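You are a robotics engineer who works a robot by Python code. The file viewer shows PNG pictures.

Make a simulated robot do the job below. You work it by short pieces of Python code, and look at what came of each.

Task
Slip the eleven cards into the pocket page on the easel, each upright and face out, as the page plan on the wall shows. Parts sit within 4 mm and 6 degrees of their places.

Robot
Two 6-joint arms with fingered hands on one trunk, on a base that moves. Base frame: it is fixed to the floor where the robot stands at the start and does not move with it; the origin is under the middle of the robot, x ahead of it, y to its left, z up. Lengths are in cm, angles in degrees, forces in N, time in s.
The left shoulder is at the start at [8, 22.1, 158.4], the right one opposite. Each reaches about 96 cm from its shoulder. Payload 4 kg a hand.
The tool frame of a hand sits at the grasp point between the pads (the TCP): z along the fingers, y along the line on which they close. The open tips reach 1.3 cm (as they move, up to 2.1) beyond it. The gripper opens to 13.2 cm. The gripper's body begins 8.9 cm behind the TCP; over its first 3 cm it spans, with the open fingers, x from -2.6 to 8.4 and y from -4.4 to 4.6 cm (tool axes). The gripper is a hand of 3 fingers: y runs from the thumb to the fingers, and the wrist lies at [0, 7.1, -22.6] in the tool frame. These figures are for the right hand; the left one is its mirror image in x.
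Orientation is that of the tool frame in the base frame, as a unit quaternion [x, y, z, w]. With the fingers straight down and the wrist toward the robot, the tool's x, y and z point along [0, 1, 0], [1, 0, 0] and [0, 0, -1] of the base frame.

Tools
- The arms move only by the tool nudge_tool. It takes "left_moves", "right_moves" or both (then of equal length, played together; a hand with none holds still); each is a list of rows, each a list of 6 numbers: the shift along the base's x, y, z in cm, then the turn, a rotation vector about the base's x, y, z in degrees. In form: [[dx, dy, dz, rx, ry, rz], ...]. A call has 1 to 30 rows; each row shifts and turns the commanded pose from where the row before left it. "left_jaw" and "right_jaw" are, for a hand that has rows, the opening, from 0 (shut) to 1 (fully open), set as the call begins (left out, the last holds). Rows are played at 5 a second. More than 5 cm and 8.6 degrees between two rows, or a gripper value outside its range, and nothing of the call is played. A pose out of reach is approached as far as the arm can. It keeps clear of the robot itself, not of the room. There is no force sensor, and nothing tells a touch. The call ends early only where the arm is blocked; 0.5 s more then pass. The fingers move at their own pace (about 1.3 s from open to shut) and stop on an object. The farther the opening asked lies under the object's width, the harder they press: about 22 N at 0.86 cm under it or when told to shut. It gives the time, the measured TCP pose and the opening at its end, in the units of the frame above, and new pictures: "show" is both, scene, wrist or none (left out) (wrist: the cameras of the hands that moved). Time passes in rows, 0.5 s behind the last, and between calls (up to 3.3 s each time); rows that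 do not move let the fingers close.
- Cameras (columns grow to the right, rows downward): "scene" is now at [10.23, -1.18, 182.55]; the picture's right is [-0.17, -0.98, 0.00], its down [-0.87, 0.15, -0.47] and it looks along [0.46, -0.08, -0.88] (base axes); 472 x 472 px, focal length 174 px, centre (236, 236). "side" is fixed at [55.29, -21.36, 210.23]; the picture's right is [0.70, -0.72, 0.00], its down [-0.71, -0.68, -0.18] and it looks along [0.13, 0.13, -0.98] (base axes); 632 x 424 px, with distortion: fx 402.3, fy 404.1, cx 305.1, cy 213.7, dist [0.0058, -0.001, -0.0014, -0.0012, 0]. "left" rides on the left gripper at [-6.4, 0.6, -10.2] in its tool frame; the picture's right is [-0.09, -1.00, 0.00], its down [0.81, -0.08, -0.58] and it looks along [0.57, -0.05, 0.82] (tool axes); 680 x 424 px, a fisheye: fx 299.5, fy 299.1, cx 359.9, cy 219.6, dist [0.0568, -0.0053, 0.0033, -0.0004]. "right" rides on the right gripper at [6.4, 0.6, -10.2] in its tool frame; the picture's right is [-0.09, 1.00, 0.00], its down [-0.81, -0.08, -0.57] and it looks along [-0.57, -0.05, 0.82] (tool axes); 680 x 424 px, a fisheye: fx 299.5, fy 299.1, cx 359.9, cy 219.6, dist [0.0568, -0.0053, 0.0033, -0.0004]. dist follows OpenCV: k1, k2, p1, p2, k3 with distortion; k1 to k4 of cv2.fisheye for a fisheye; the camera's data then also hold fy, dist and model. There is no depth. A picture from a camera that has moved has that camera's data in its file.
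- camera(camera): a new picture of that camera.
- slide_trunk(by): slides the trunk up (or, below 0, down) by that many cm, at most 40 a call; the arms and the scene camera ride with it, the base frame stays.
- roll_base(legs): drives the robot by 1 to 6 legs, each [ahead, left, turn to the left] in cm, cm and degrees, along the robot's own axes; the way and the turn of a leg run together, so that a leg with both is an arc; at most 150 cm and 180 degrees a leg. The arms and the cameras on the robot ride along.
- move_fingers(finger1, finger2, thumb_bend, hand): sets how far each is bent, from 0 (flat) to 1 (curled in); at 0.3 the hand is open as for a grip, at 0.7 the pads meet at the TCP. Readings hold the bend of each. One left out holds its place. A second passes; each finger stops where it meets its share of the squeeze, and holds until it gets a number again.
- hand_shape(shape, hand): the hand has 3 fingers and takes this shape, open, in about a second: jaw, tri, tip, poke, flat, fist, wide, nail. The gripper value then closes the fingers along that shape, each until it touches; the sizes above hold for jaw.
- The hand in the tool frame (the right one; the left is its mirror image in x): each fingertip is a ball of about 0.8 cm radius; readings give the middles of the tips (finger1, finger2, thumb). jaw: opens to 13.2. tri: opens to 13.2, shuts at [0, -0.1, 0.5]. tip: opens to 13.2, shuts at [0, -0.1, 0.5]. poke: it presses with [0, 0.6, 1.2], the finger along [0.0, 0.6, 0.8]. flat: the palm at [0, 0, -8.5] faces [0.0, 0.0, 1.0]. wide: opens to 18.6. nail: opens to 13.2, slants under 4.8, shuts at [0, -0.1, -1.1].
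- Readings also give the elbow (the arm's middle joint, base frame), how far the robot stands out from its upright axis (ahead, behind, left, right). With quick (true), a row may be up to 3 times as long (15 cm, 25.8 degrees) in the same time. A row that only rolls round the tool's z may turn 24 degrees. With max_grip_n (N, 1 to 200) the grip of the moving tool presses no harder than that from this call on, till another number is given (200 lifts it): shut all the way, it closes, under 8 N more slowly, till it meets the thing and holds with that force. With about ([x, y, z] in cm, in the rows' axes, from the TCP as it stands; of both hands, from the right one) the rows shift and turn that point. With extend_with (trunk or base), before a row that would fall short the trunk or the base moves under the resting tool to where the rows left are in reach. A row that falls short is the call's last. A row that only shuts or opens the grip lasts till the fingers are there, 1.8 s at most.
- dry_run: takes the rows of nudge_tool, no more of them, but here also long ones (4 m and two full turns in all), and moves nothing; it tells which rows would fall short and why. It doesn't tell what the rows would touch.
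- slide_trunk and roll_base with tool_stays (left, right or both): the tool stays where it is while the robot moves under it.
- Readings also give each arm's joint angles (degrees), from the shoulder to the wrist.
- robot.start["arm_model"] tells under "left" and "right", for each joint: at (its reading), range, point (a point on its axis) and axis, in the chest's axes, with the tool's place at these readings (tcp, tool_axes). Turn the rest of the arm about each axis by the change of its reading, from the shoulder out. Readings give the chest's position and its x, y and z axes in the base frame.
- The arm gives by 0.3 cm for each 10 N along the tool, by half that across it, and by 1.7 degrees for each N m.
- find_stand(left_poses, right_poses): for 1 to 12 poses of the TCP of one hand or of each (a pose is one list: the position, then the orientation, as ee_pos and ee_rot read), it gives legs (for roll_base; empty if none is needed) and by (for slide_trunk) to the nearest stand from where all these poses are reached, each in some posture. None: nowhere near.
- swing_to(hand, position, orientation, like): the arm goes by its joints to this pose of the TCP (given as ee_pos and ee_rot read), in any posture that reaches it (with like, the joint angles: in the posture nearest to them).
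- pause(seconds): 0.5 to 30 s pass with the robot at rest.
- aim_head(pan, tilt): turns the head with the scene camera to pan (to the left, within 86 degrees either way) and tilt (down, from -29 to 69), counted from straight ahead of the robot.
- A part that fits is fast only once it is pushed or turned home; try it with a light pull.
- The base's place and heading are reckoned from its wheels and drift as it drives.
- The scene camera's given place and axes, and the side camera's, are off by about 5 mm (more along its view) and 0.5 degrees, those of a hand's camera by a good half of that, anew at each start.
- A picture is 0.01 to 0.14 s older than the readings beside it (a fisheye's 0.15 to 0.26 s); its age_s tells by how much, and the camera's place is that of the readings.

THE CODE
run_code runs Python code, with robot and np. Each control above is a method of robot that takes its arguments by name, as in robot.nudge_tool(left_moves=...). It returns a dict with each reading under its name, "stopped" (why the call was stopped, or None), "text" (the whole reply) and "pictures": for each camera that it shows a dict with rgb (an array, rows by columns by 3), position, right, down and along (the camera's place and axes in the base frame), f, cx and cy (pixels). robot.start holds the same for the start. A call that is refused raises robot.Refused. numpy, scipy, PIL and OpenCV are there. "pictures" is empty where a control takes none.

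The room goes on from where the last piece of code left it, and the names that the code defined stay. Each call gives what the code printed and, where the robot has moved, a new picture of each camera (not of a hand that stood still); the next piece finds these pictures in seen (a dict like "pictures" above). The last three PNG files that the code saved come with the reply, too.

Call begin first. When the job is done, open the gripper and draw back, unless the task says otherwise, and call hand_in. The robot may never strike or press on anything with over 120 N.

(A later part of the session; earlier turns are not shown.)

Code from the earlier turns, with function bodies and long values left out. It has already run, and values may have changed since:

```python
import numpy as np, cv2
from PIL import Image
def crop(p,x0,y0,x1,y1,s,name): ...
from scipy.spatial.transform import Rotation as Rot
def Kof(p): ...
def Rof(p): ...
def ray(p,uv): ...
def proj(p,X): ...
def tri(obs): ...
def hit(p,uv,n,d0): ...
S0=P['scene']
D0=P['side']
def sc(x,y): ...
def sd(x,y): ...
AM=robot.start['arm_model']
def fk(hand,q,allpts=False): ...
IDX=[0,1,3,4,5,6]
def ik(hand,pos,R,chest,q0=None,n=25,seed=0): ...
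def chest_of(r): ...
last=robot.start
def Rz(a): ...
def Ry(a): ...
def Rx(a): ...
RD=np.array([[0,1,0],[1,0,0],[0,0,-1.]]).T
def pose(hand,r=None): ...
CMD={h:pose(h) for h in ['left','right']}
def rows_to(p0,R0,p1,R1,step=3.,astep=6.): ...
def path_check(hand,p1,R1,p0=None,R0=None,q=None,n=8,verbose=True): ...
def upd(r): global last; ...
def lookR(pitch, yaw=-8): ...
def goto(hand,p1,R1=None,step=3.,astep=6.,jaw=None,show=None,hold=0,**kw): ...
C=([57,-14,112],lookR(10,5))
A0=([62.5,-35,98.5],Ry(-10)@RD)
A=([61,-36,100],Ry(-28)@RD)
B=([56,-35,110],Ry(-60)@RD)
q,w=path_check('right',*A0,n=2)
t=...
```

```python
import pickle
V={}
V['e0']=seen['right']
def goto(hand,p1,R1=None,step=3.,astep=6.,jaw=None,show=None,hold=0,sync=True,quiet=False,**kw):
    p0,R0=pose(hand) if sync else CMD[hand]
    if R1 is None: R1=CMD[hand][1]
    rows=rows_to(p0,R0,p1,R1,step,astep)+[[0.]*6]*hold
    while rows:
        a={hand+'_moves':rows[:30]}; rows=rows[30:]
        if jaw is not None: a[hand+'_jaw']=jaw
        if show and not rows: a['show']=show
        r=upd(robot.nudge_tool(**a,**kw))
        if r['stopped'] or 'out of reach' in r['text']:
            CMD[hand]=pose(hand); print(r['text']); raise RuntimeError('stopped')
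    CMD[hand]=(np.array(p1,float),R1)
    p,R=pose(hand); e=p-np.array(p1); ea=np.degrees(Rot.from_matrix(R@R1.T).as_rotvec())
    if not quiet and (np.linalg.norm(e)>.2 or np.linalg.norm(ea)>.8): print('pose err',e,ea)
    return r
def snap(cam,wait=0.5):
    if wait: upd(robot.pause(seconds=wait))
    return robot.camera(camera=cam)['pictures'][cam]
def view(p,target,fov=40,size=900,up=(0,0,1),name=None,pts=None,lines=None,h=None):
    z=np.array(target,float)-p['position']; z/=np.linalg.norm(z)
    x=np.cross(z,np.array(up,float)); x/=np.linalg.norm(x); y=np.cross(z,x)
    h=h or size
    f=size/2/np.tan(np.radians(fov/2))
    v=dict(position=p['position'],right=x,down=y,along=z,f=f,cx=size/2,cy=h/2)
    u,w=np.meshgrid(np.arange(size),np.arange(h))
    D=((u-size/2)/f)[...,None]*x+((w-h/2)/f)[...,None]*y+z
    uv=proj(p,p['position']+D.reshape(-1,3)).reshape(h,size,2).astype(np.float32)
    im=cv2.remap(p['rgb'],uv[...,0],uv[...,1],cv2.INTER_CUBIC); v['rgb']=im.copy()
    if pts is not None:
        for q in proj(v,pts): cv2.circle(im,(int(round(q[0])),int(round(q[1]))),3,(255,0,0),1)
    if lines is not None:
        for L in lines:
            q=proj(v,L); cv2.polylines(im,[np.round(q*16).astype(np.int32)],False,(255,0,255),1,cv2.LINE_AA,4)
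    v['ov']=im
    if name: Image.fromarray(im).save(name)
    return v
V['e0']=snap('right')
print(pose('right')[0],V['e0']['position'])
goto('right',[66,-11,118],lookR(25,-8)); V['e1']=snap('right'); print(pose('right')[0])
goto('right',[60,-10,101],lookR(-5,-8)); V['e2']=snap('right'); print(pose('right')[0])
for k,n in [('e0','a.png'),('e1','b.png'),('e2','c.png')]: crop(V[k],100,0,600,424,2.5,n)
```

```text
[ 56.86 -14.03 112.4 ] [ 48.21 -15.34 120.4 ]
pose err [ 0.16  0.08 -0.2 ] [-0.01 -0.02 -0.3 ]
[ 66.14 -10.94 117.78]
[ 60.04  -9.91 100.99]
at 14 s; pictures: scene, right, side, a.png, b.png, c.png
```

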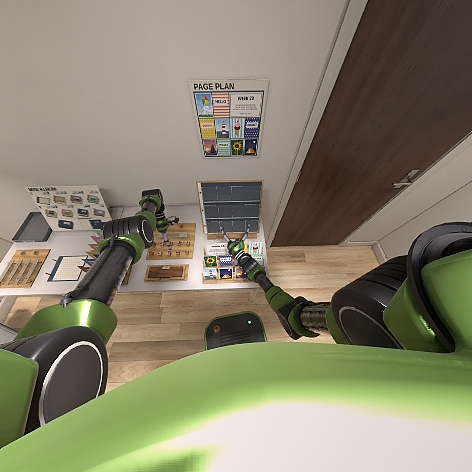

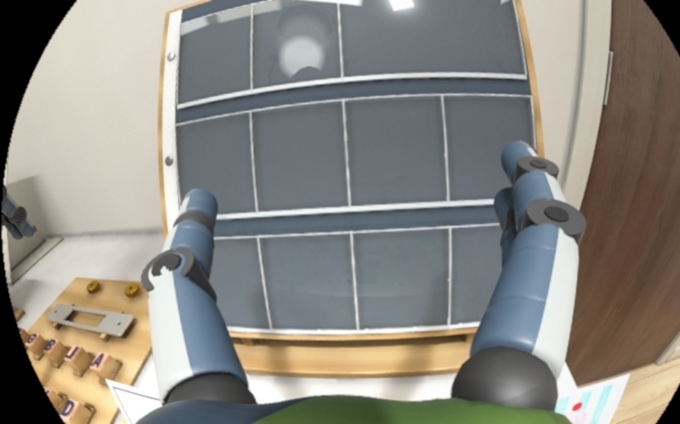

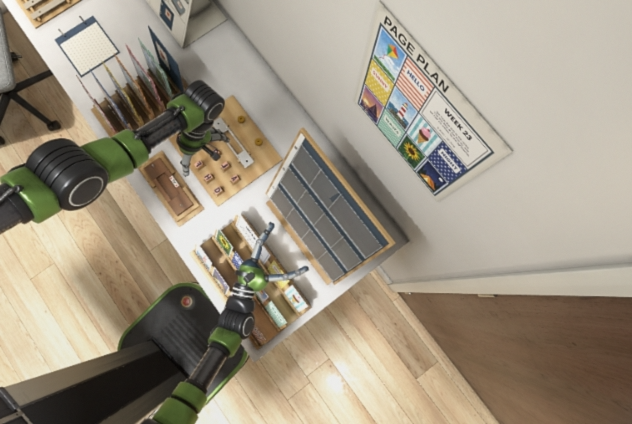

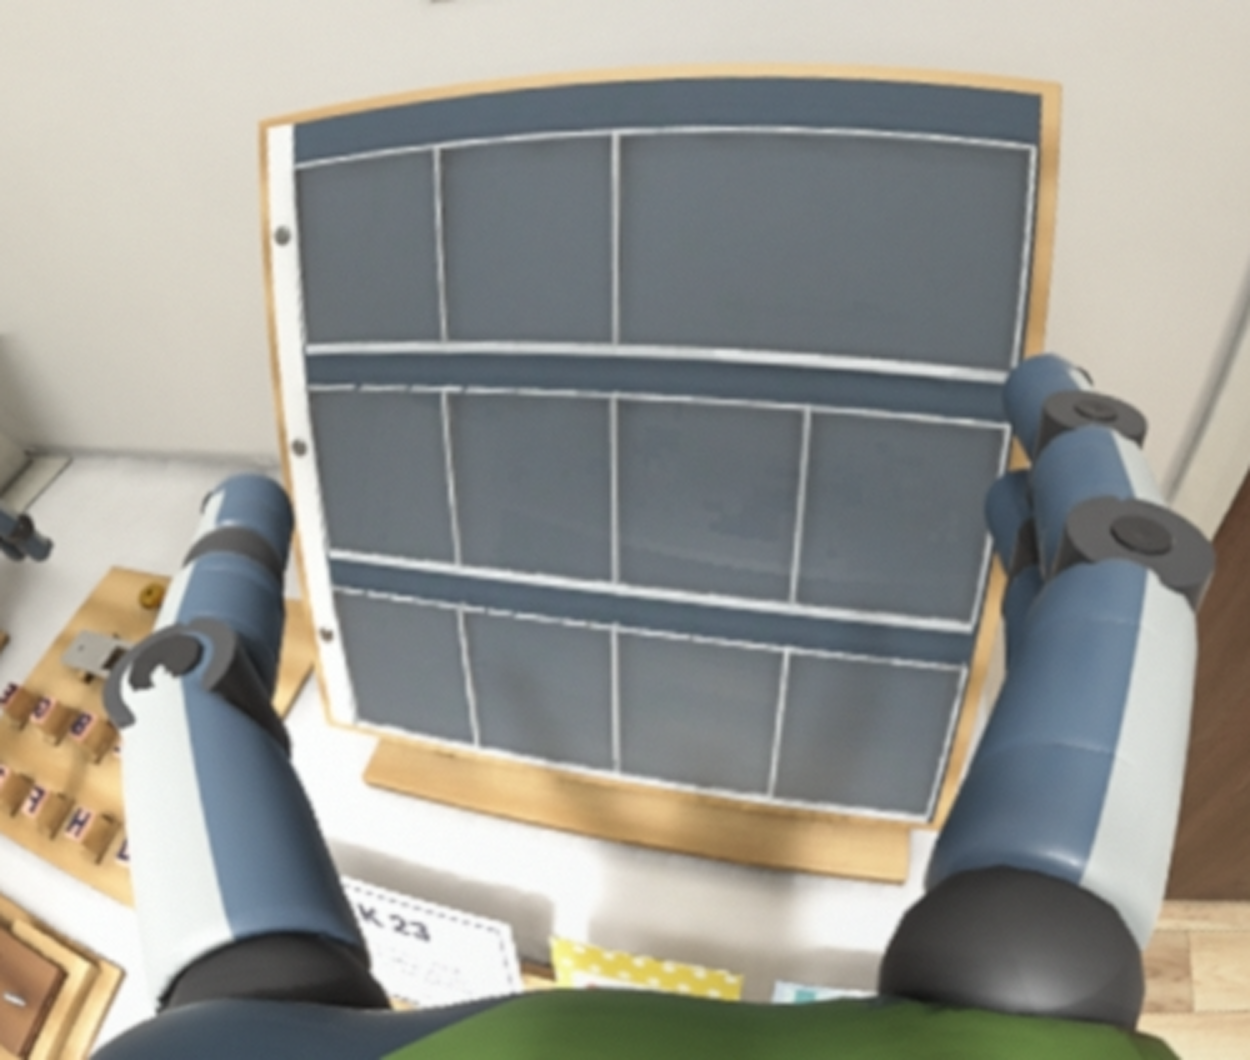

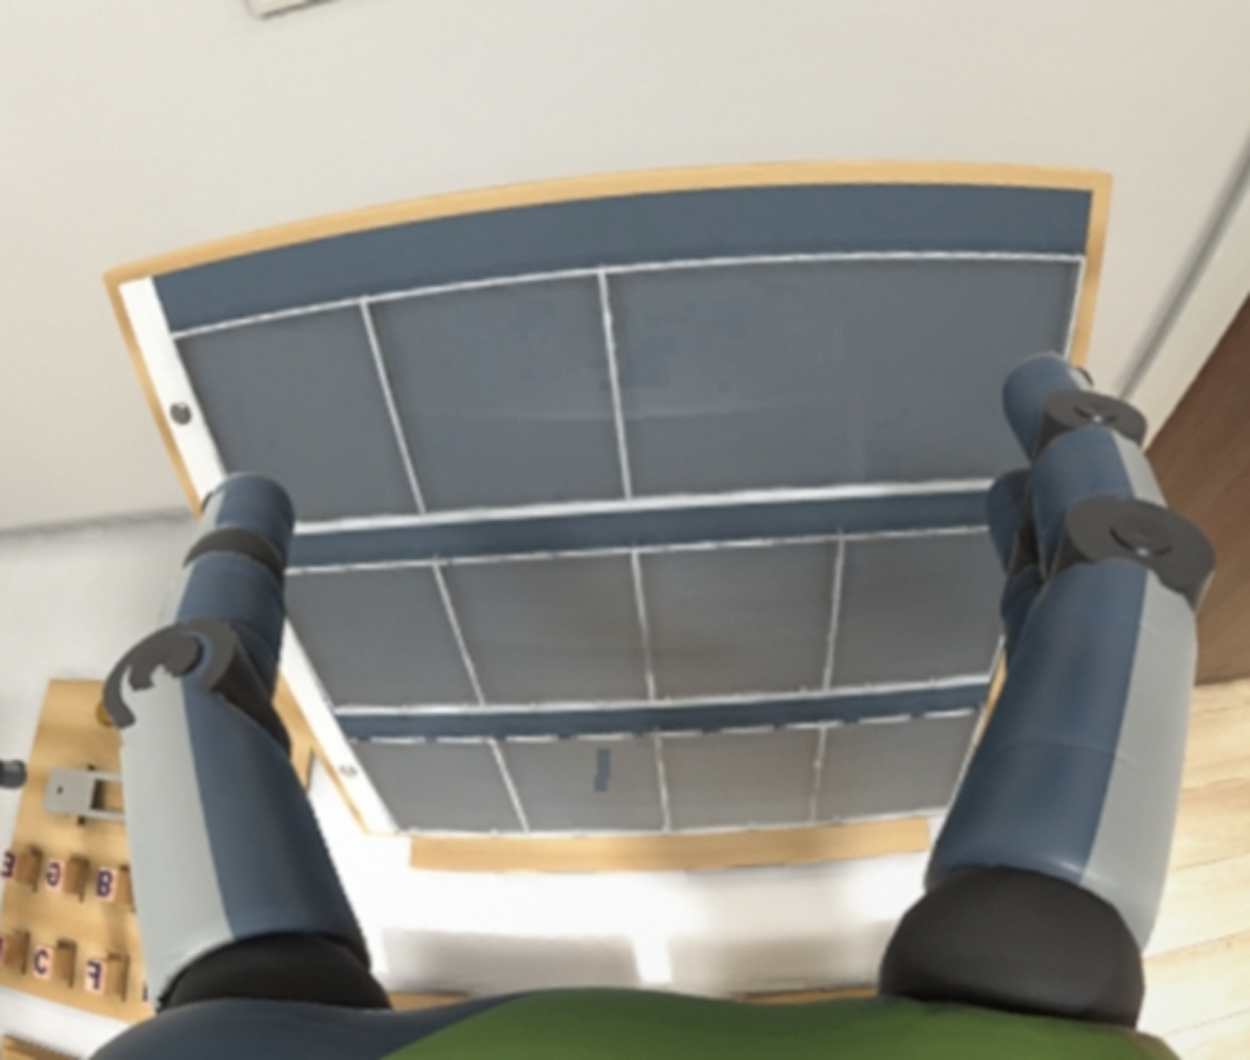

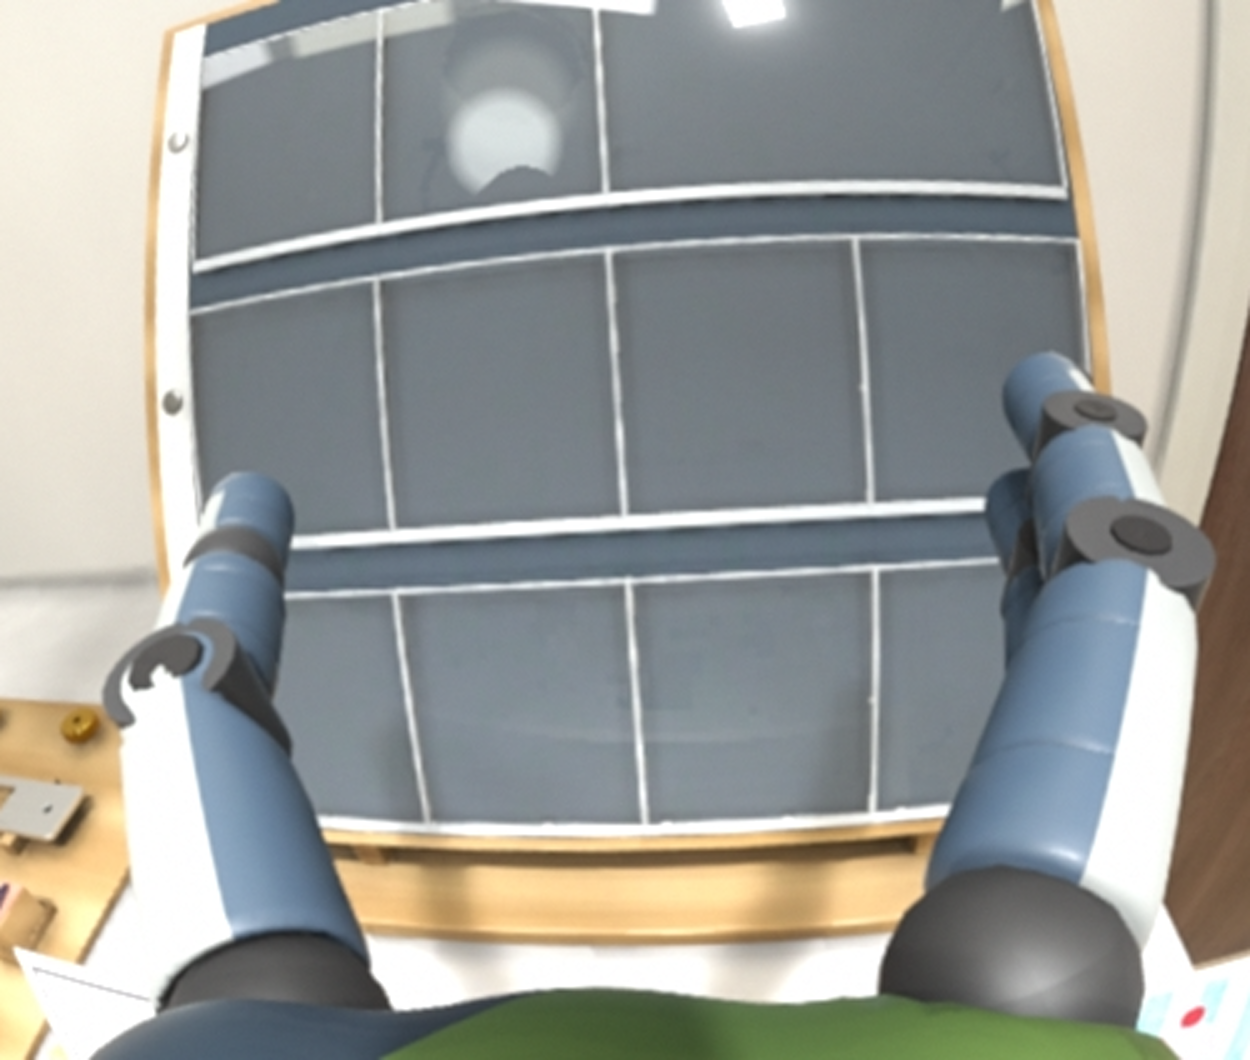

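```python
def c25(x,y): return (100+(x+.5)/2.5-.5,(y+.5)/2.5-.5)
O={
'bTL':{'e0':(259,122),'e1':(103,274),'e2':(165,31)},
'bTR':{'e0':(1061,85),'e1':(1112,174)},
'bBL':{'e0':(328,724),'e1':(364,833)},
'm0_1':{'e0':(437,147),'e1':(365,299),'e2':(381,10)},
'm0_2':{'e0':(616,132),'e1':(602,270)},
'm0_4':{'e0':(1034,147),'e1':(1081,258)},
'm0_0':{'e0':(297,167),'e1':(175,337)},
'm1_1':{'e0':(445,390),'e1':(437,560),'e2':(377,279)},
'm1_2':{'e0':(614,395),'e1':(635,549),'e2':(609,251)},
'm1_3':{'e0':(807,407),'e1':(842,536),'e2':(856,237)},
'm1_4':{'e0':(1008,426),'e2':(1078,240)},
'm2_1':{'e0':(461,606),'e1':(495,739),'e2':(396,593)},
'm2_2':{'e0':(615,625),'e1':(658,733),'e2':(629,580)},
'm2_3':{'e0':(787,648),'e1':(824,723),'e2':(876,568)},
'f0_1':{'e0':(443,346),'e1':(424,518),'e2':(380,229)},
'f0_2':{'e0':(616,349),'e1':(629,502),'e2':(606,198)},
'f1_1':{'e0':(458,570),'e1':(483,708),'e2':(393,534)},
'f1_2':{'e0':(615,588),'e1':(653,703),'e2':(625,521)},
'f1_3':{'e0':(794,609),'e1':(828,692),'e2':(871,509)},
'f2_1':{'e0':(477,747),'e1':(527,831),'e2':(428,826)},
'f2_2':{'e0':(617,772),'e1':(667,830),'e2':(645,829)},
'f2_3':{'e0':(773,797),'e1':(815,822),'e2':(874,818)},
'riv0':{'e0':(282,236),'e1':(180,412),'e2':(178,142)},
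}
X={}
for k,o in O.items():
    X[k],e=tri([(V[v],c25(*uv)) for v,uv in o.items()]); print(k,X[k],e)
M=np.array([X[k] for k in X if k[0]=='m']); c=M.mean(0); n=np.linalg.svd(M-c)[2][2]; n*=-np.sign(n[0])
print(c,n,(M-c)@n, 'yaw',np.degrees(np.arctan2(-n[1],-n[0])),'lean',np.degrees(np.arcsin(n[2])))
u=np.cross([0,0,1],n); u/=np.linalg.norm(u); v=np.cross(n,u)
for k in X: print(k,np.array([u,v,n])@(X[k]-X['m1_2']))
```

```text
bTL [ 82.95   6.78 115.41] [0.1, 0.07, 0.04]
bTR [ 77.34 -28.19 115.34] [0.05, 0.05]
bBL [69.05  9.19 84.76] [0.01, 0.01]
m0_1 [ 79.51  -3.43 113.18] [0.08, 0.04, 0.04]
m0_2 [ 78.06 -11.19 113.29] [0.03, 0.03]
m0_4 [ 75.72 -26.7  113.18] [0.11, 0.11]
m0_0 [ 80.3    3.91 113.37] [0.0, 0.0]
m1_1 [ 75.27  -2.66 103.41] [0.08, 0.05, 0.04]
m1_2 [ 73.97 -10.48 103.42] [0.12, 0.05, 0.11]
m1_3 [ 72.67 -18.29 103.44] [0.13, 0.06, 0.15]
m1_4 [ 71.47 -26.19 103.42] [0.1, 0.1]
m2_1 [70.8  -1.94 93.71] [0.15, 0.07, 0.09]
m2_2 [69.57 -9.77 93.78] [0.17, 0.06, 0.12]
m2_3 [ 68.28 -17.56  93.71] [0.13, 0.07, 0.15]
f0_1 [ 76.23  -2.77 105.07] [0.15, 0.05, 0.13]
f0_2 [ 75.02 -10.63 105.05] [0.08, 0.05, 0.09]
f1_1 [71.83 -2.   95.37] [0.08, 0.03, 0.1]
f1_2 [70.51 -9.88 95.37] [0.11, 0.04, 0.11]
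f1_3 [ 69.28 -17.79  95.27] [0.09, 0.06, 0.05]
f2_1 [67.64 -1.17 85.42] [0.13, 0.03, 0.11]
f2_2 [66.27 -9.1  85.53] [0.21, 0.1, 0.18]
f2_3 [ 64.92 -17.13  85.53] [0.22, 0.08, 0.15]
riv0 [ 80.14   5.77 110.11] [0.11, 0.05, 0.06]
[ 74.15 -11.3  104.36] [-0.9   0.14  0.41] [-0.17  0.1   0.02  0.22 -0.19 -0.11 -0.01 -0.03  0.01  0.06  0.11] yaw -8.759328856036976 lean 23.94945884542388
bTL [-18.42  13.49  -0.84]
bTR [16.99 13.34 -0.67]
bBL [-18.69 -20.24  -0.4 ]
m0_1 [-7.82 10.71 -0.06]
m0_2 [ 0.08 10.71  0.21]
m0_4 [15.77 10.62  0.12]
m0_0 [-15.19  10.75   0.32]
m1_1 [-7.93  0.03 -0.09]
m1_2 [0. 0. 0.]
m1_3 [ 7.92 -0.02  0.09]
m1_4 [15.9  -0.03  0.08]
m2_1 [ -7.96 -10.67   0.11]
m2_2 [ -0.03 -10.62   0.16]
m2_3 [  7.86 -10.72   0.21]
f0_1 [-7.97  1.94 -0.3 ]
f0_2 [-0.01  1.92 -0.3 ]
f1_1 [-8.05 -8.74 -0.15]
f1_2 [-0.07 -8.78 -0.06]
f1_3 [ 7.93 -8.88 -0.09]
f2_1 [ -8.24 -19.56  -0.29]
f2_2 [ -0.19 -19.52  -0.12]
f2_3 [  7.95 -19.57  -0.01]
riv0 [-17.     7.58  -0.59]
at 14 s; pictures: none, as the robot has not moved
```

```python
def sd2(x,y): return (340+(x+.5)/5-.5,(y+.5)/5-.5)
for nme,a,b in [('plan TL',(117,107),(204,114)),('plan TR',(471,105),(769,764)),('plan BR',(433,430),(474,977))]:
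    print(nme,tri([(S0,sc(*a)),(D0,sd2(*b))]))
U,Vv,N=u.copy(),v.copy(),n.copy(); O0=X['m1_2'].copy()
def B2W(a,b,c): return O0+a*U+b*Vv+c*N
def W2B(p): return (np.array(p)-O0)@np.array([U,Vv,N]).T
def mkR(z,x):
    z=np.array(z,float); z/=np.linalg.norm(z); x=np.array(x,float); x=x-z*(x@z); x/=np.linalg.norm(x)
    return np.array([x,np.cross(z,x),z]).T
Rs=mkR(-U*np.cos(np.radians(22))-N*np.sin(np.radians(22)),Vv)
ps=B2W(21,-3,1.5)
mid=B2W(14,-2,12)
print(ps,mid, W2B(ps+Rs@[6.4,.6,-10.2]), ps+Rs@[0,7.1,-22.6])
q,w=path_check('right',mid,mkR(-U-N*1.2,Vv),n=4)
q,w=path_check('right',ps,Rs,p0=mid,R0=mkR(-U-N*1.2,Vv),q=q,n=4)
```

```text
plan TL (array([ 96.44,   0.77, 148.11]), [0.35, 0.35])
plan TR (array([ 92.09, -27.77, 148.02]), [0.58, 0.58])
plan BR (array([ 91.99, -27.76, 118.07]), [0.59, 0.59])
[ 68.21 -30.84 101.29] [ 60.2  -22.52 106.46] [30.68  3.4   4.76] [ 62.92 -53.92 102.05]
0.25 [ -2.  -5.  70. 117. -46. -34.] 46.6
0.5 [ 10.  -4.  75.  97. -63. -10.] 52.4
0.75 [ 20.   1.  75.  88. -81.   3.] 34.3
1.0 [ 26.   8.  70.  84. -97.  12.] 18.0
0.25 [  28.   20.   49.   83. -105.    3.] 10.1
no ik at 0.5
Traceback (most recent call last):
  File "code10", line 16, in <module>
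    q,w=path_check('right',ps,Rs,p0=mid,R0=mkR(-U-N*1.2,Vv),q=q,n=4)
    ^^^
TypeError: cannot unpack non-iterable NoneType object
at 14 s; pictures: none, as the robot has not moved
```

```python
def lookL(pitch,yaw=-8):
    R=np.array([[0,0,-1],[0,1,0],[1,0,0.]]).T
    return Rz(yaw)@Ry(pitch)@R
LA=([62,26,102],Ry(-25)@RD); LB=([56,26,112],Ry(-60)@RD); LC=([52,22,118],lookL(15,-20))
q,w=path_check('left',*LA,n=2); q,w=path_check('left',*LB,p0=np.array(LA[0]),R0=LA[1],q=q,n=2); q,w=path_check('left',*LC,p0=np.array(LB[0]),R0=LB[1],q=q,n=3)
goto('left',*LA); goto('left',*LB); goto('left',*LC)
goto('right',[56,-20,120],lookR(10,10))
YAW=-8.76
def gripR(lean,roll=0): return Rz(YAW)@Ry(lean)@Rx(roll)@Rz(180)@RD
T=[('rfL',(41.5,7,89),10),('rfR',(37.5,-19,89),10),('rbR',(53,-21,89),10),('botL',B2W(-12,-2,2.5),10),('botR',B2W(12,-2,2.5),10),('topL',B2W(-12,21,3),10),('topR',B2W(8,21,3),10),('topLin',B2W(-12,13,1.5),20)]
rg=np.array(AM['right']['range'])[IDX]
for dx,dy,dz in [(0,0,-8),(0,-8,-8),(0,-8,-15),(3,-8,-15)]:
    print(dx,dy,dz)
    for nme,p,l in T:
        s=ik('right',p,gripR(l),(np.array([.5+dx,dy,158.4+dz]),np.eye(3)),q0=[-10,20,0,60,-10,-60,-150])
        print('  ',nme,s[0].round(0) if s else None)
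```

```text
0.5 [   4.   31.   57.   -2. -116.   -4.] -1.0
1.0 [   4.   21.   77.   -1. -112.   -5.] 2.6
0.5 [   5.    6.  102.    0. -105.   -5.] 9.7
1.0 [  7.  -7. 118.   2. -91.  -6.] 24.0
0.33 [ 16.  -7. 119.  29. -96.   2.] 18.7
0.67 [ 24.  -9. 117.  55. -96.  12.] 18.7
1.0 [ 28. -13. 114.  79. -91.  21.] 23.9
clock: 15.7
left_ee_pos: [62.75, 26.08, 99.16]
left_ee_rot: [0.707, 0.706, 0.03, 0.029]
left_gripper_width: 13.17
left_shape: jaw
left_bend: [0.3, 0.3, 0.3]
left_fingertips: [[-1.2, 7.34, 0.53], [1.2, 7.41, 0.49], [-0.05, -7.47, 0.41]]
left_joint angles: [3.7, 39.1, 0.0, 41.7, -2.5, -115.8, -4.1]
left_elbow: [34.87, 23.96, 131.6]
left hand out of reach, approached as far as the arm can: row 2 (row 2: joint 5 at its end (1 is at the shoulder); short by 0.7 cm and 4.0 degrees)
right_ee_pos: [60.02, -9.91, 101.01]
right_ee_rot: [0.676, -0.043, 0.734, 0.053]
right_gripper_width: 13.19
right_shape: jaw
right_bend: [0.3, 0.3, 0.3]
right_fingertips: [[1.2, 7.44, 0.46], [-1.19, 7.4, 0.54], [0.0, -7.49, 0.44]]
right_joint angles: [-15.9, -1.7, 0.0, 59.6, 153.1, -38.9, -70.9]
right_elbow: [10.53, -21.27, 120.93]
left joints allow a turn about the tool's z of: [170.0, -180.0]
trunk travel left (down, up): [-83.7, 0.3]
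robot x, y, heading: [-0.27, 0.25, 0.1]
stands out: [73.5, 29.0, 30.2, 30.9]
chest position: [0.38, 0.06, 158.41]
chest axes: [[1.0, 0.0, -0.0027], [0.0, 1.0, -0.0003], [0.0027, 0.0003, 1.0]]
head pan, tilt: [-10.1, 61.7]
Traceback (most recent call last):
  File "code11", line 7, in <module>
    goto('left',*LA); goto('left',*LB); goto('left',*LC)
    ~~~~^^^^^^^^^^^^
  File "code8", line 15, in goto
    CMD[hand]=pose(hand); print(r['text']); raise RuntimeError('stopped')
                                            ^^^^^^^^^^^^^^^^^^^^^^^^^^^^^
RuntimeError: stopped
at 16 s; pictures: scene, left, side
```

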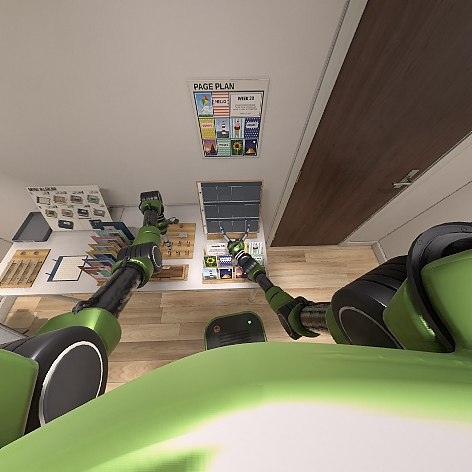

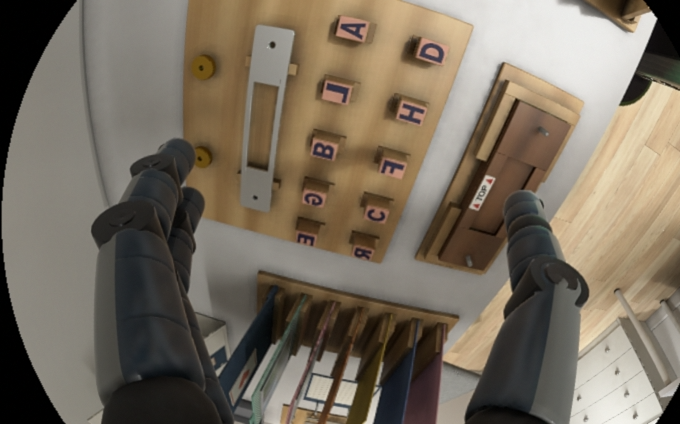

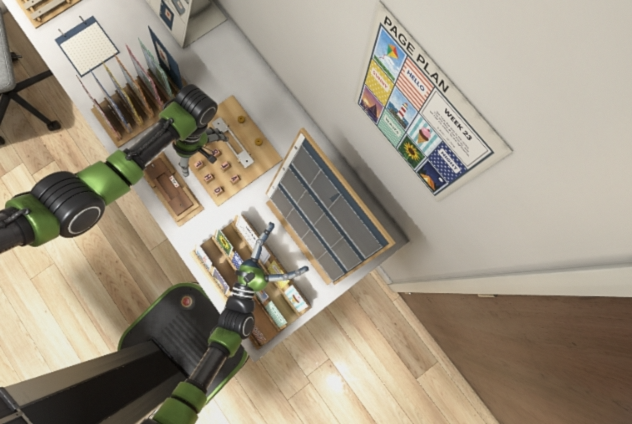

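```python
goto('left',[67,26,100],Ry(-28)@RD); goto('left',*LB); goto('left',*LC)
goto('right',[56,-20,120],lookR(10,10))
YAW=-8.76
def gripR(lean,roll=0): return Rz(YAW)@Ry(lean)@Rx(roll)@Rz(180)@RD
T=[('rfL',(41.5,7,89),10),('rfR',(37.5,-19,89),10),('rbR',(53,-21,89),10),('botL',B2W(-12,-2,2.5),10),('botR',B2W(12,-2,2.5),10),('topL',B2W(-12,21,3),10),('topR',B2W(8,21,3),10),('topLin',B2W(-12,13,1.5),20)]
rg=np.array(AM['right']['range'])[IDX]
for dx,dy,dz in [(0,0,-8),(0,-8,-8),(0,-8,-15),(3,-8,-15)]:
    print(dx,dy,dz)
    for nme,p,l in T:
        s=ik('right',p,gripR(l),(np.array([.5+dx,dy,158.4+dz]),np.eye(3)),q0=[-10,20,0,60,-10,-60,-150])
        print('  ',nme,s[0].round(0) if s else None)
```

```text
pose err [-0.21 -0.03  0.16] [-0.22  0.26 -0.14]
pose err [ 0.09  0.17 -0.13] [ 0.21 -0.02  0.12]
0 0 -8
   rfL [ -44.    7.   88.  -24.  -76. -125.]
   rfR [  -8.  -18.  112.   -9.  -66. -162.]
   rbR [  -2.    6.   88.   -6.  -65. -168.]
   botL [ -22.   53.   34.  -17.  -62. -145.]
   botR [  -1.   34.   70.   -5.  -74. -171.]
   topL None
   topR [  -3.   62.   52.   -6.  -85. -169.]
   topLin None
0 -8 -8
   rfL [ -51.   16.   75.  -26.  -76. -117.]
   rfR [ -24.  -14.  109.  -16.  -70. -145.]
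   rbR [ -13.    7.   86.  -12.  -66. -156.]
   botL None
   botR [  -8.   35.   68.   -9.  -75. -163.]
   topL None
   topR [  -9.   64.   48.   -9.  -84. -163.]
   topLin None
0 -8 -15
   rfL [ -51.   16.   86.  -25.  -87. -123.]
   rfR [ -24.  -13.  120.  -16.  -81. -149.]
   rbR [ -13.    8.   97.  -11.  -78. -159.]
   botL [ -28.   66.   20.  -19.  -63. -138.]
   botR [  -8.   37.   76.   -9.  -84. -164.]
   topL None
   topR [  -9.   70.   48.   -9.  -90. -164.]
   topLin None
3 -8 -15
   rfL [ -54.   13.   90.  -26.  -89. -120.]
   rfR [ -26.  -18.  124.  -17.  -81. -146.]
   rbR [ -14.    4.  103.  -11.  -79. -158.]
   botL [ -29.   54.   44.  -18.  -75. -141.]
   botR [  -9.   33.   84.   -9.  -88. -164.]
   topL None
   topR [ -10.   64.   61.   -9.  -97. -165.]
   topLin None
at 25 s; pictures: scene, right, left, side
```

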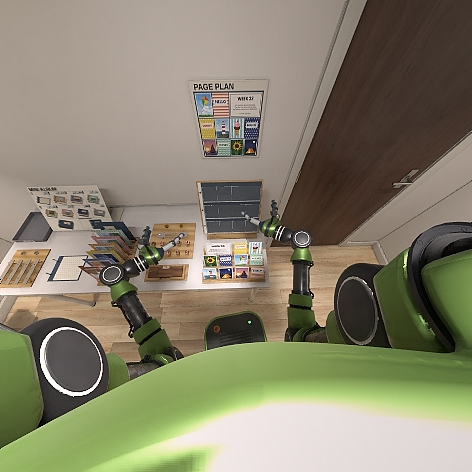

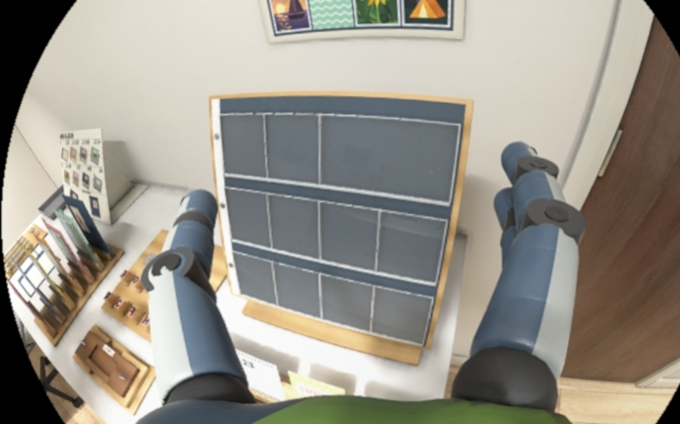

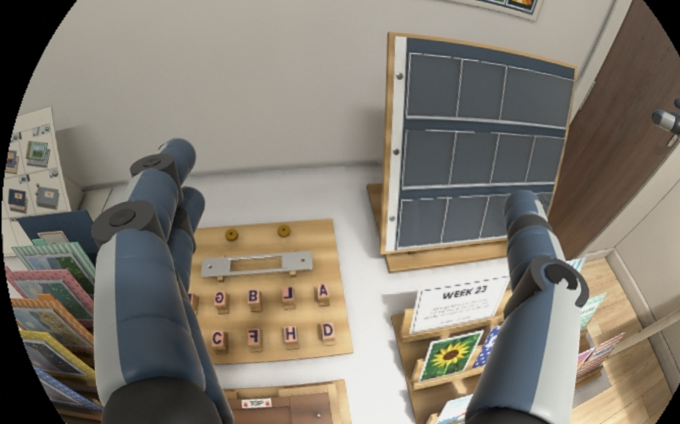

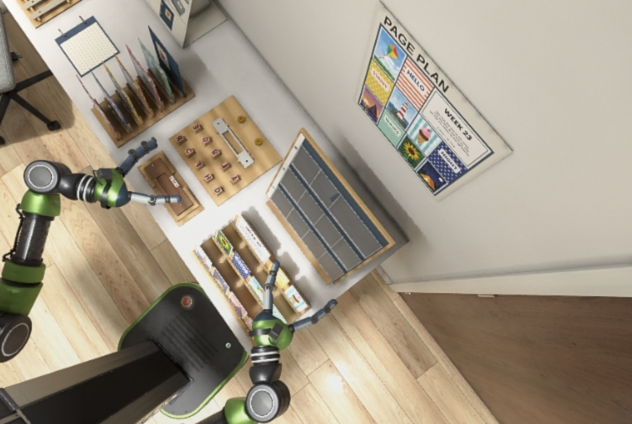

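```python
V['e3']=seen['right']; V['l0']=seen['left']
r=upd(robot.slide_trunk(by=-12,tool_stays='both'))
print(r['text'])
Rs=mkR(-U*np.cos(np.radians(28))-N*np.sin(np.radians(28)),Vv)
ps=B2W(19,-3,4)
print(W2B(ps+Rs@[6.4,.6,-10.2]))
CMD={h:pose(h) for h in ['left','right']}
print(path_check('right',mid,mkR(-U-N*1.2,Vv),n=2))
print(ik('right',ps,Rs,chest_of(last)))
s=snap('scene',0); crop(s,170,220,310,370,6,'a.png'); V['s1']=s
```

```text
clock: 27.6
left_ee_pos: [52.02, 21.8, 118.11]
left_ee_rot: [0.137, 0.782, -0.105, 0.6]
left_gripper_width: 13.17
left_shape: jaw
left_bend: [0.3, 0.3, 0.3]
left_fingertips: [[-1.2, 7.34, 0.53], [1.2, 7.41, 0.49], [-0.05, -7.47, 0.41]]
left_joint angles: [28.2, -8.5, 0.0, 130.6, 79.8, -95.3, 41.4]
left_elbow: [6.3, 21.0, 109.06]
right_ee_pos: [55.79, -20.2, 120.06]
right_ee_rot: [0.762, 0.063, 0.642, -0.054]
right_gripper_width: 13.19
right_shape: jaw
right_bend: [0.3, 0.3, 0.3]
right_fingertips: [[1.2, 7.44, 0.46], [-1.19, 7.4, 0.54], [0.0, -7.49, 0.44]]
right_joint angles: [17.8, -9.9, 0.0, 132.0, 71.4, -75.6, 42.4]
right_elbow: [5.18, -21.41, 109.02]
trunk travel left (down, up): [-71.7, 12.3]
robot x, y, heading: [-0.27, 0.25, 0.1]
stands out: [58.7, 29.0, 42.1, 37.2]
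chest position: [0.17, -0.02, 146.7]
chest axes: [[1.0, 0.0, -0.0012], [0.0, 1.0, -0.0001], [0.0012, 0.0001, 1.0]]
head pan, tilt: [-10.1, 61.7]
[28.29  3.4   8.26]
0.5 [ 23.  -3. 114.  82. -87.  37.] 28.0
1.0 [ 26.   6.  93.  87. -98.  32.] 16.8
(array([ 25.73,   6.09,   0.  ,  93.07,  87.08, -98.21,  32.44]), np.float64(16.79433361792232))
[]
at 28 s; pictures: scene, side, a.png
```

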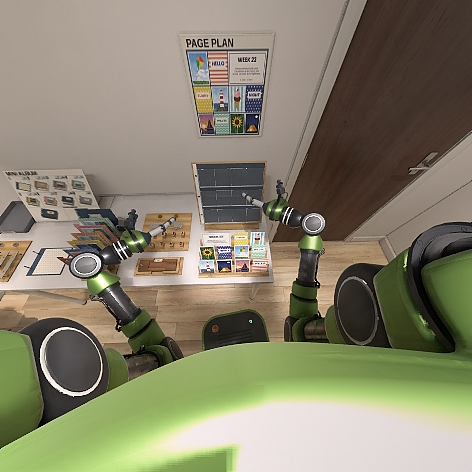

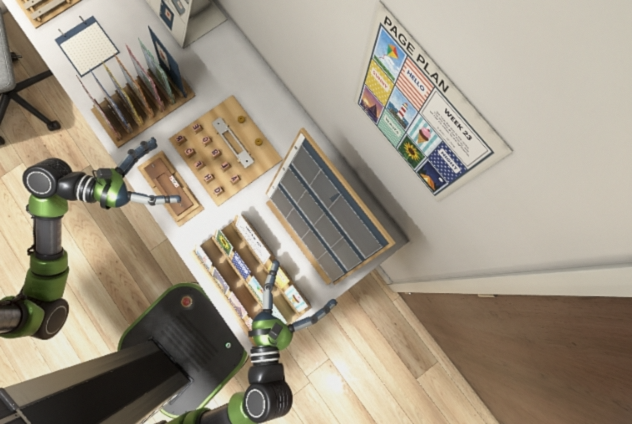

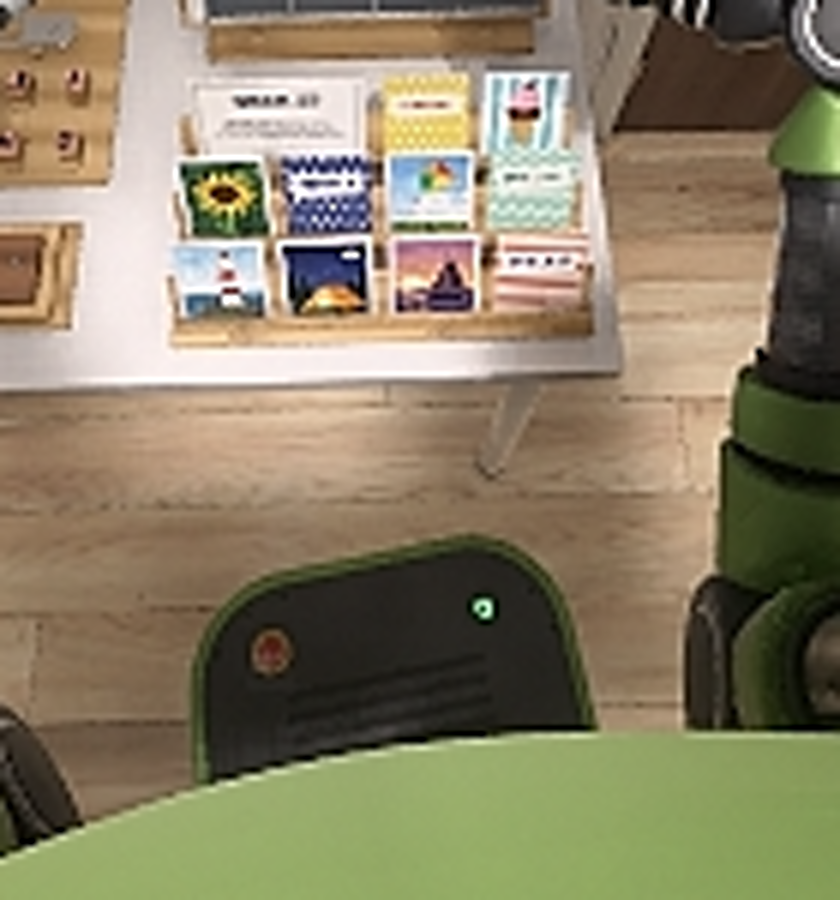

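```python
def c6(x,y): return (170+(x+.5)/6-.5,220+(y+.5)/6-.5)
print('leg foot',hit(s,c6(487,472),[0,0,1],0),'leg top',hit(s,c6(522,385),[0,0,1],45))
print('table corner',hit(s,c6(622,372),[0,0,1],77),hit(s,c6(0,388),[0,0,1],77))
for z in (20,30,40): print(z,hit(s,[c6(470,535),c6(280,570),c6(560,600),c6(195,650)],[0,0,1],z).tolist().__repr__()[:0],hit(s,[c6(470,535),c6(280,570),c6(560,600),c6(195,650)],[0,0,1],z))
print('button',tri([(s,c6(271,651)),(D0,sd(66,765))]))
T=[('rfL',(41.5,7,89),10),('rfR',(37.5,-19,89),10),('rbR',(53,-21,89),10),('botL',B2W(-12,-2,2.5),10),('botR',B2W(12,-2,2.5),10),('topL',B2W(-12,21,3),10),('topR',B2W(8,21,3),10),('topLin',B2W(-12,15,1.5),18)]
for dx,dy,dz,hd in [(6,0,-5,0),(7,0,-10,0),(7,-3,-10,-9),(5,0,-8,15)]:
    print(dx,dy,dz,hd)
    for nme,p,l in T:
        s_=ik('right',p,gripR(l),(np.array([.5+dx,dy,158.4+dz]),Rz(hd)),q0=[-10,20,0,60,-10,-60,-150])
        print('  ',nme,s_[0].round(0) if s_ else None)
```

```text
leg foot [[ 32.62 -19.28   0.  ]] leg top [[ 35.53 -20.73  45.  ]]
table corner [[ 28.53 -24.83  77.  ]] [[36.82 29.98 77.  ]]
20  [[ 22.48 -13.19  20.  ]
 [ 22.67  12.4   20.  ]
 [ 12.74 -23.13  20.  ]
 [ 15.29  24.24  20.  ]]
30  [[ 21.64 -12.39  30.  ]
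 [ 21.82  11.5   30.  ]
 [ 12.54 -21.67  30.  ]
 [ 14.92  22.55  30.  ]]
40  [[ 20.8  -11.59  40.  ]
 [ 20.96  10.6   40.  ]
 [ 12.34 -20.21  40.  ]
 [ 14.55  20.87  40.  ]]
button (array([13.3 , 14.09, 21.65]), [0.44, 0.44])
6 0 -5 0
   rfL [ -50.    0.   90.  -26.  -76. -118.]
   rfR [ -10.  -26.  113.  -11.  -59. -158.]
   rbR [  -2.   -3.   94.   -6.  -61. -167.]
   botL [ -24.   39.   56.  -16.  -70. -145.]
   botR [  -1.   23.   83.   -5.  -76. -171.]
   topL [ -20.   62.   47.  -14.  -83. -153.]
   topR [  -3.   49.   74.   -6.  -93. -170.]
   topLin [ -19.   68.   26.  -10.  -74. -151.]
7 0 -10 0
   rfL [ -52.   -1.   99.  -26.  -84. -120.]
   rfR [ -10.  -29.  123.  -10.  -66. -159.]
   rbR [  -3.   -5.  104.   -6.  -70. -168.]
   botL [ -24.   38.   67.  -16.  -79. -148.]
   botR [  -1.   23.   91.   -5.  -84. -171.]
   topL [ -20.   64.   53.  -14.  -90. -155.]
   topR [  -3.   52.   78.   -6. -100. -171.]
   topLin [ -19.   65.   40.  -10.  -86. -153.]
7 -3 -10 -9
   rfL [ -60.    7.   90.  -26.  -82. -120.]
   rfR [ -27.  -22.  118.  -14.  -70. -152.]
   rbR [ -17.    1.   97.   -9.  -70. -162.]
   botL [ -35.   48.   48.  -17.  -71. -143.]
   botR [ -14.   29.   82.   -7.  -81. -167.]
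   topL None
   topR [ -15.   58.   65.   -7.  -94. -167.]
   topLin None
5 0 -8 15
   rfL [ -38.   -7.  103.  -26.  -82. -117.]
   rfR [  12.  -34.  122.   -7.  -59. -166.]
   rbR [  17.  -10.  106.   -4.  -66. -173.]
   botL [  -8.   30.   77.  -15.  -81. -149.]
   botR [  17.   17.   96.   -3.  -84. -174.]
   topL [  -4.   54.   68.  -13.  -96. -157.]
   topR [  14.   45.   87.   -5. -103. -173.]
   topLin [  -3.   54.   59.  -10.  -93. -156.]
at 28 s; pictures: none, as the robot has not moved
```

```python
r=upd(robot.roll_base(legs=[[6.3,-3,2]]))
print(r['text'])
r=upd(robot.slide_trunk(by=4))
CMD={h:pose(h) for h in ['left','right']}
print(chest_of(last))
for nme,p,l in T:
    s_=ik('right',p,gripR(l),chest_of(last),q0=[-10,20,0,60,-10,-60,-150])
    print('  ',nme,s_[0].round(0) if s_ else None)
```

```text
clock: 29.6
left_ee_pos: [57.48, 20.81, 118.11]
left_ee_rot: [0.125, 0.783, -0.095, 0.602]
left_gripper_width: 13.17
left_shape: jaw
left_bend: [0.3, 0.3, 0.3]
left_fingertips: [[-1.2, 7.34, 0.53], [1.2, 7.41, 0.49], [-0.05, -7.47, 0.41]]
left_joint angles: [28.3, -8.6, 0.0, 130.6, 79.8, -95.3, 41.3]
left_elbow: [12.13, 18.32, 109.04]
right_ee_pos: [62.69, -20.98, 120.26]
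right_ee_rot: [0.761, 0.075, 0.641, -0.064]
right_gripper_width: 13.19
right_shape: jaw
right_bend: [0.3, 0.3, 0.3]
right_fingertips: [[1.2, 7.44, 0.46], [-1.19, 7.4, 0.54], [0.0, -7.49, 0.44]]
right_joint angles: [17.8, -9.9, 0.0, 131.9, 71.4, -75.6, 42.3]
right_elbow: [12.47, -24.11, 108.83]
trunk travel left (down, up): [-72.0, 12.0]
robot x, y, heading: [6.5, -3.23, 2.1]
stands out: [58.5, 29.0, 42.1, 37.2]
chest position: [6.33, -2.8, 146.64]
chest axes: [[0.9995, 0.0331, 0.0002], [-0.0331, 0.9995, -0.0006], [-0.0003, 0.0006, 1.0]]
head pan, tilt: [-10.1, 61.7]
(array([  6.63,  -2.83, 150.58]), array([[ 1.  , -0.03,  0.  ],
       [ 0.03,  1.  ,  0.  ],
       [-0.  , -0.  ,  1.  ]]))
   rfL [ -52.    3.   92.  -27.  -81. -117.]
   rfR [ -15.  -27.  118.  -14.  -65. -151.]
   rbR [  -5.   -4.  100.   -8.  -67. -163.]
   botL [ -24.   40.   60.  -17.  -75. -144.]
   botR [  -2.   23.   88.   -6.  -81. -168.]
   topL [ -20.   65.   47.  -15.  -86. -152.]
   topR [  -4.   50.   76.   -7.  -98. -169.]
   topLin [ -19.   68.   30.  -11.  -79. -150.]
at 31 s; pictures: scene, right, left, side
```

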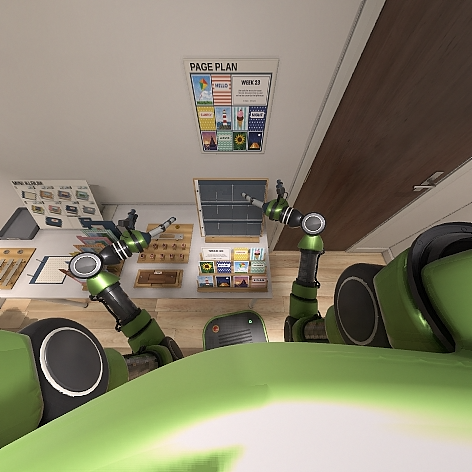

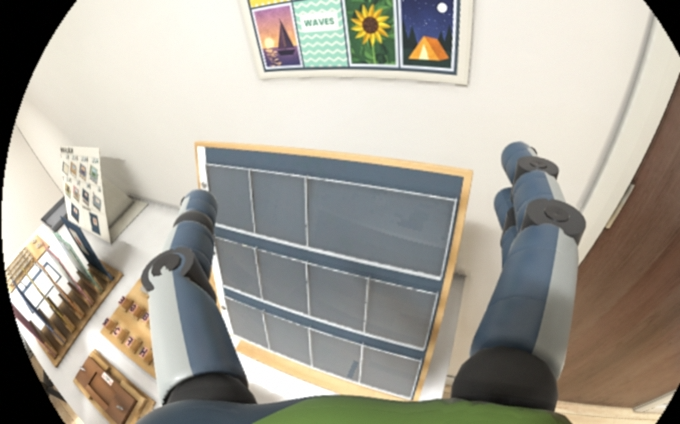

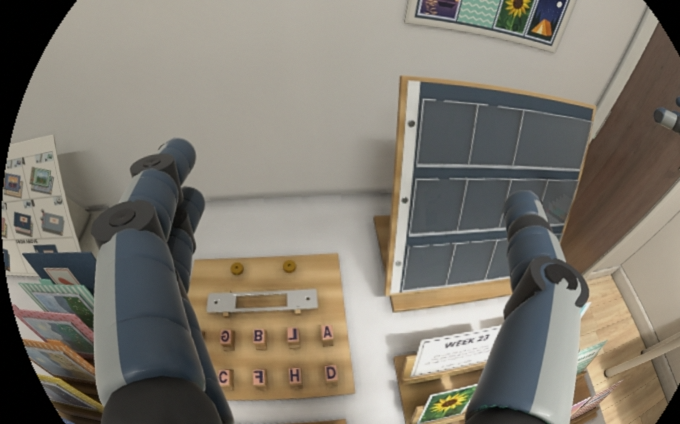

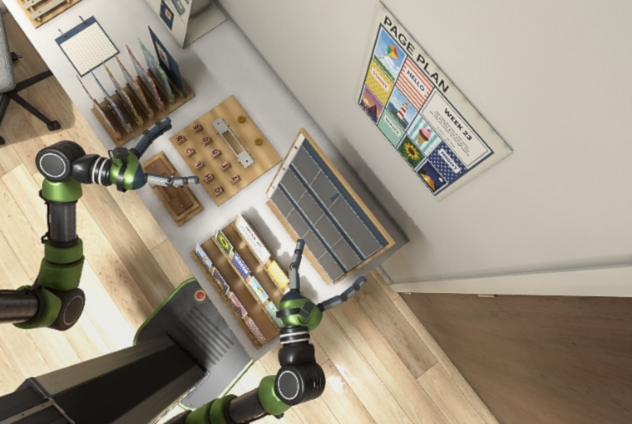

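```python
CAL={}
def grab(hand,key):
    p=snap(hand); p['tool']=pose(hand); p['hand']=hand; p['q']=last[hand+'_joint angles']; CAL[key]=p; return p
def safe_goto(hand,p,R,**kw):
    rows=rows_to(*pose(hand),p,R)
    t=robot.dry_run(**{hand+'_moves':rows[:30]})['text']
    if 'fall short' in t: print('SKIP',t); return False
    goto(hand,p,R,quiet=True,**kw); return True
grab('right','r0')
for i,(p,R) in enumerate([([62,-12,108],lookR(0,-8)),([68,-20,112],lookR(5,20)),(B2W(14,1,11),mkR(-U*.85-N,Vv)),([60,-10,108],lookR(0,-8)@Rz(40)),([62,-10,110],lookR(10,-8)@Rz(-35))]):
    if safe_goto('right',p,R): grab('right','r%d'%(i+1))
def montage(ims,name,cols=2,s=1):
    ims=[cv2.resize(i,None,fx=s,fy=s,interpolation=cv2.INTER_CUBIC) if s!=1 else i for i in ims]
    H=max(i.shape[0] for i in ims); W=max(i.shape[1] for i in ims)
    rows=(len(ims)+cols-1)//cols; out=np.zeros((rows*H,cols*W,3),np.uint8)
    for k,i in enumerate(ims): out[k//cols*H:k//cols*H+i.shape[0],k%cols*W:k%cols*W+i.shape[1]]=i
    Image.fromarray(out).save(name)
montage([CAL[k]['rgb'] for k in CAL],'a.png')
print({k:CAL[k]['q'] for k in CAL})
```

```text
SKIP right hand would fall short: row 10 (row 10: joint 4 at its end (1 is at the shoulder); short by 1.3 cm and 5.0 degrees; another posture of the arm reaches the last pose; with extend_with the robot looks for a place from which the rows are in reach)
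right fingertips at the last pose, as now bent (base frame): [[59.5, -16.2, 104.3], [59.7, -14.7, 102.4], [61.1, -4.2, 112.9]]
{'r0': [17.8, -9.9, 0.0, 132.1, 71.3, -75.6, 42.5], 'r1': [-18.6, -19.3, 0.0, 105.5, 109.1, -12.0, -19.3], 'r2': [17.7, -4.6, 0.0, 102.8, 84.1, -76.7, 12.3], 'r3': [28.4, -2.8, 0.0, 100.7, 87.4, -99.6, 30.9], 'r5': [-24.6, -16.1, 0.0, 119.8, 3.4, -43.4, 64.6]}
at 41 s; pictures: scene, right, side, a.png
```

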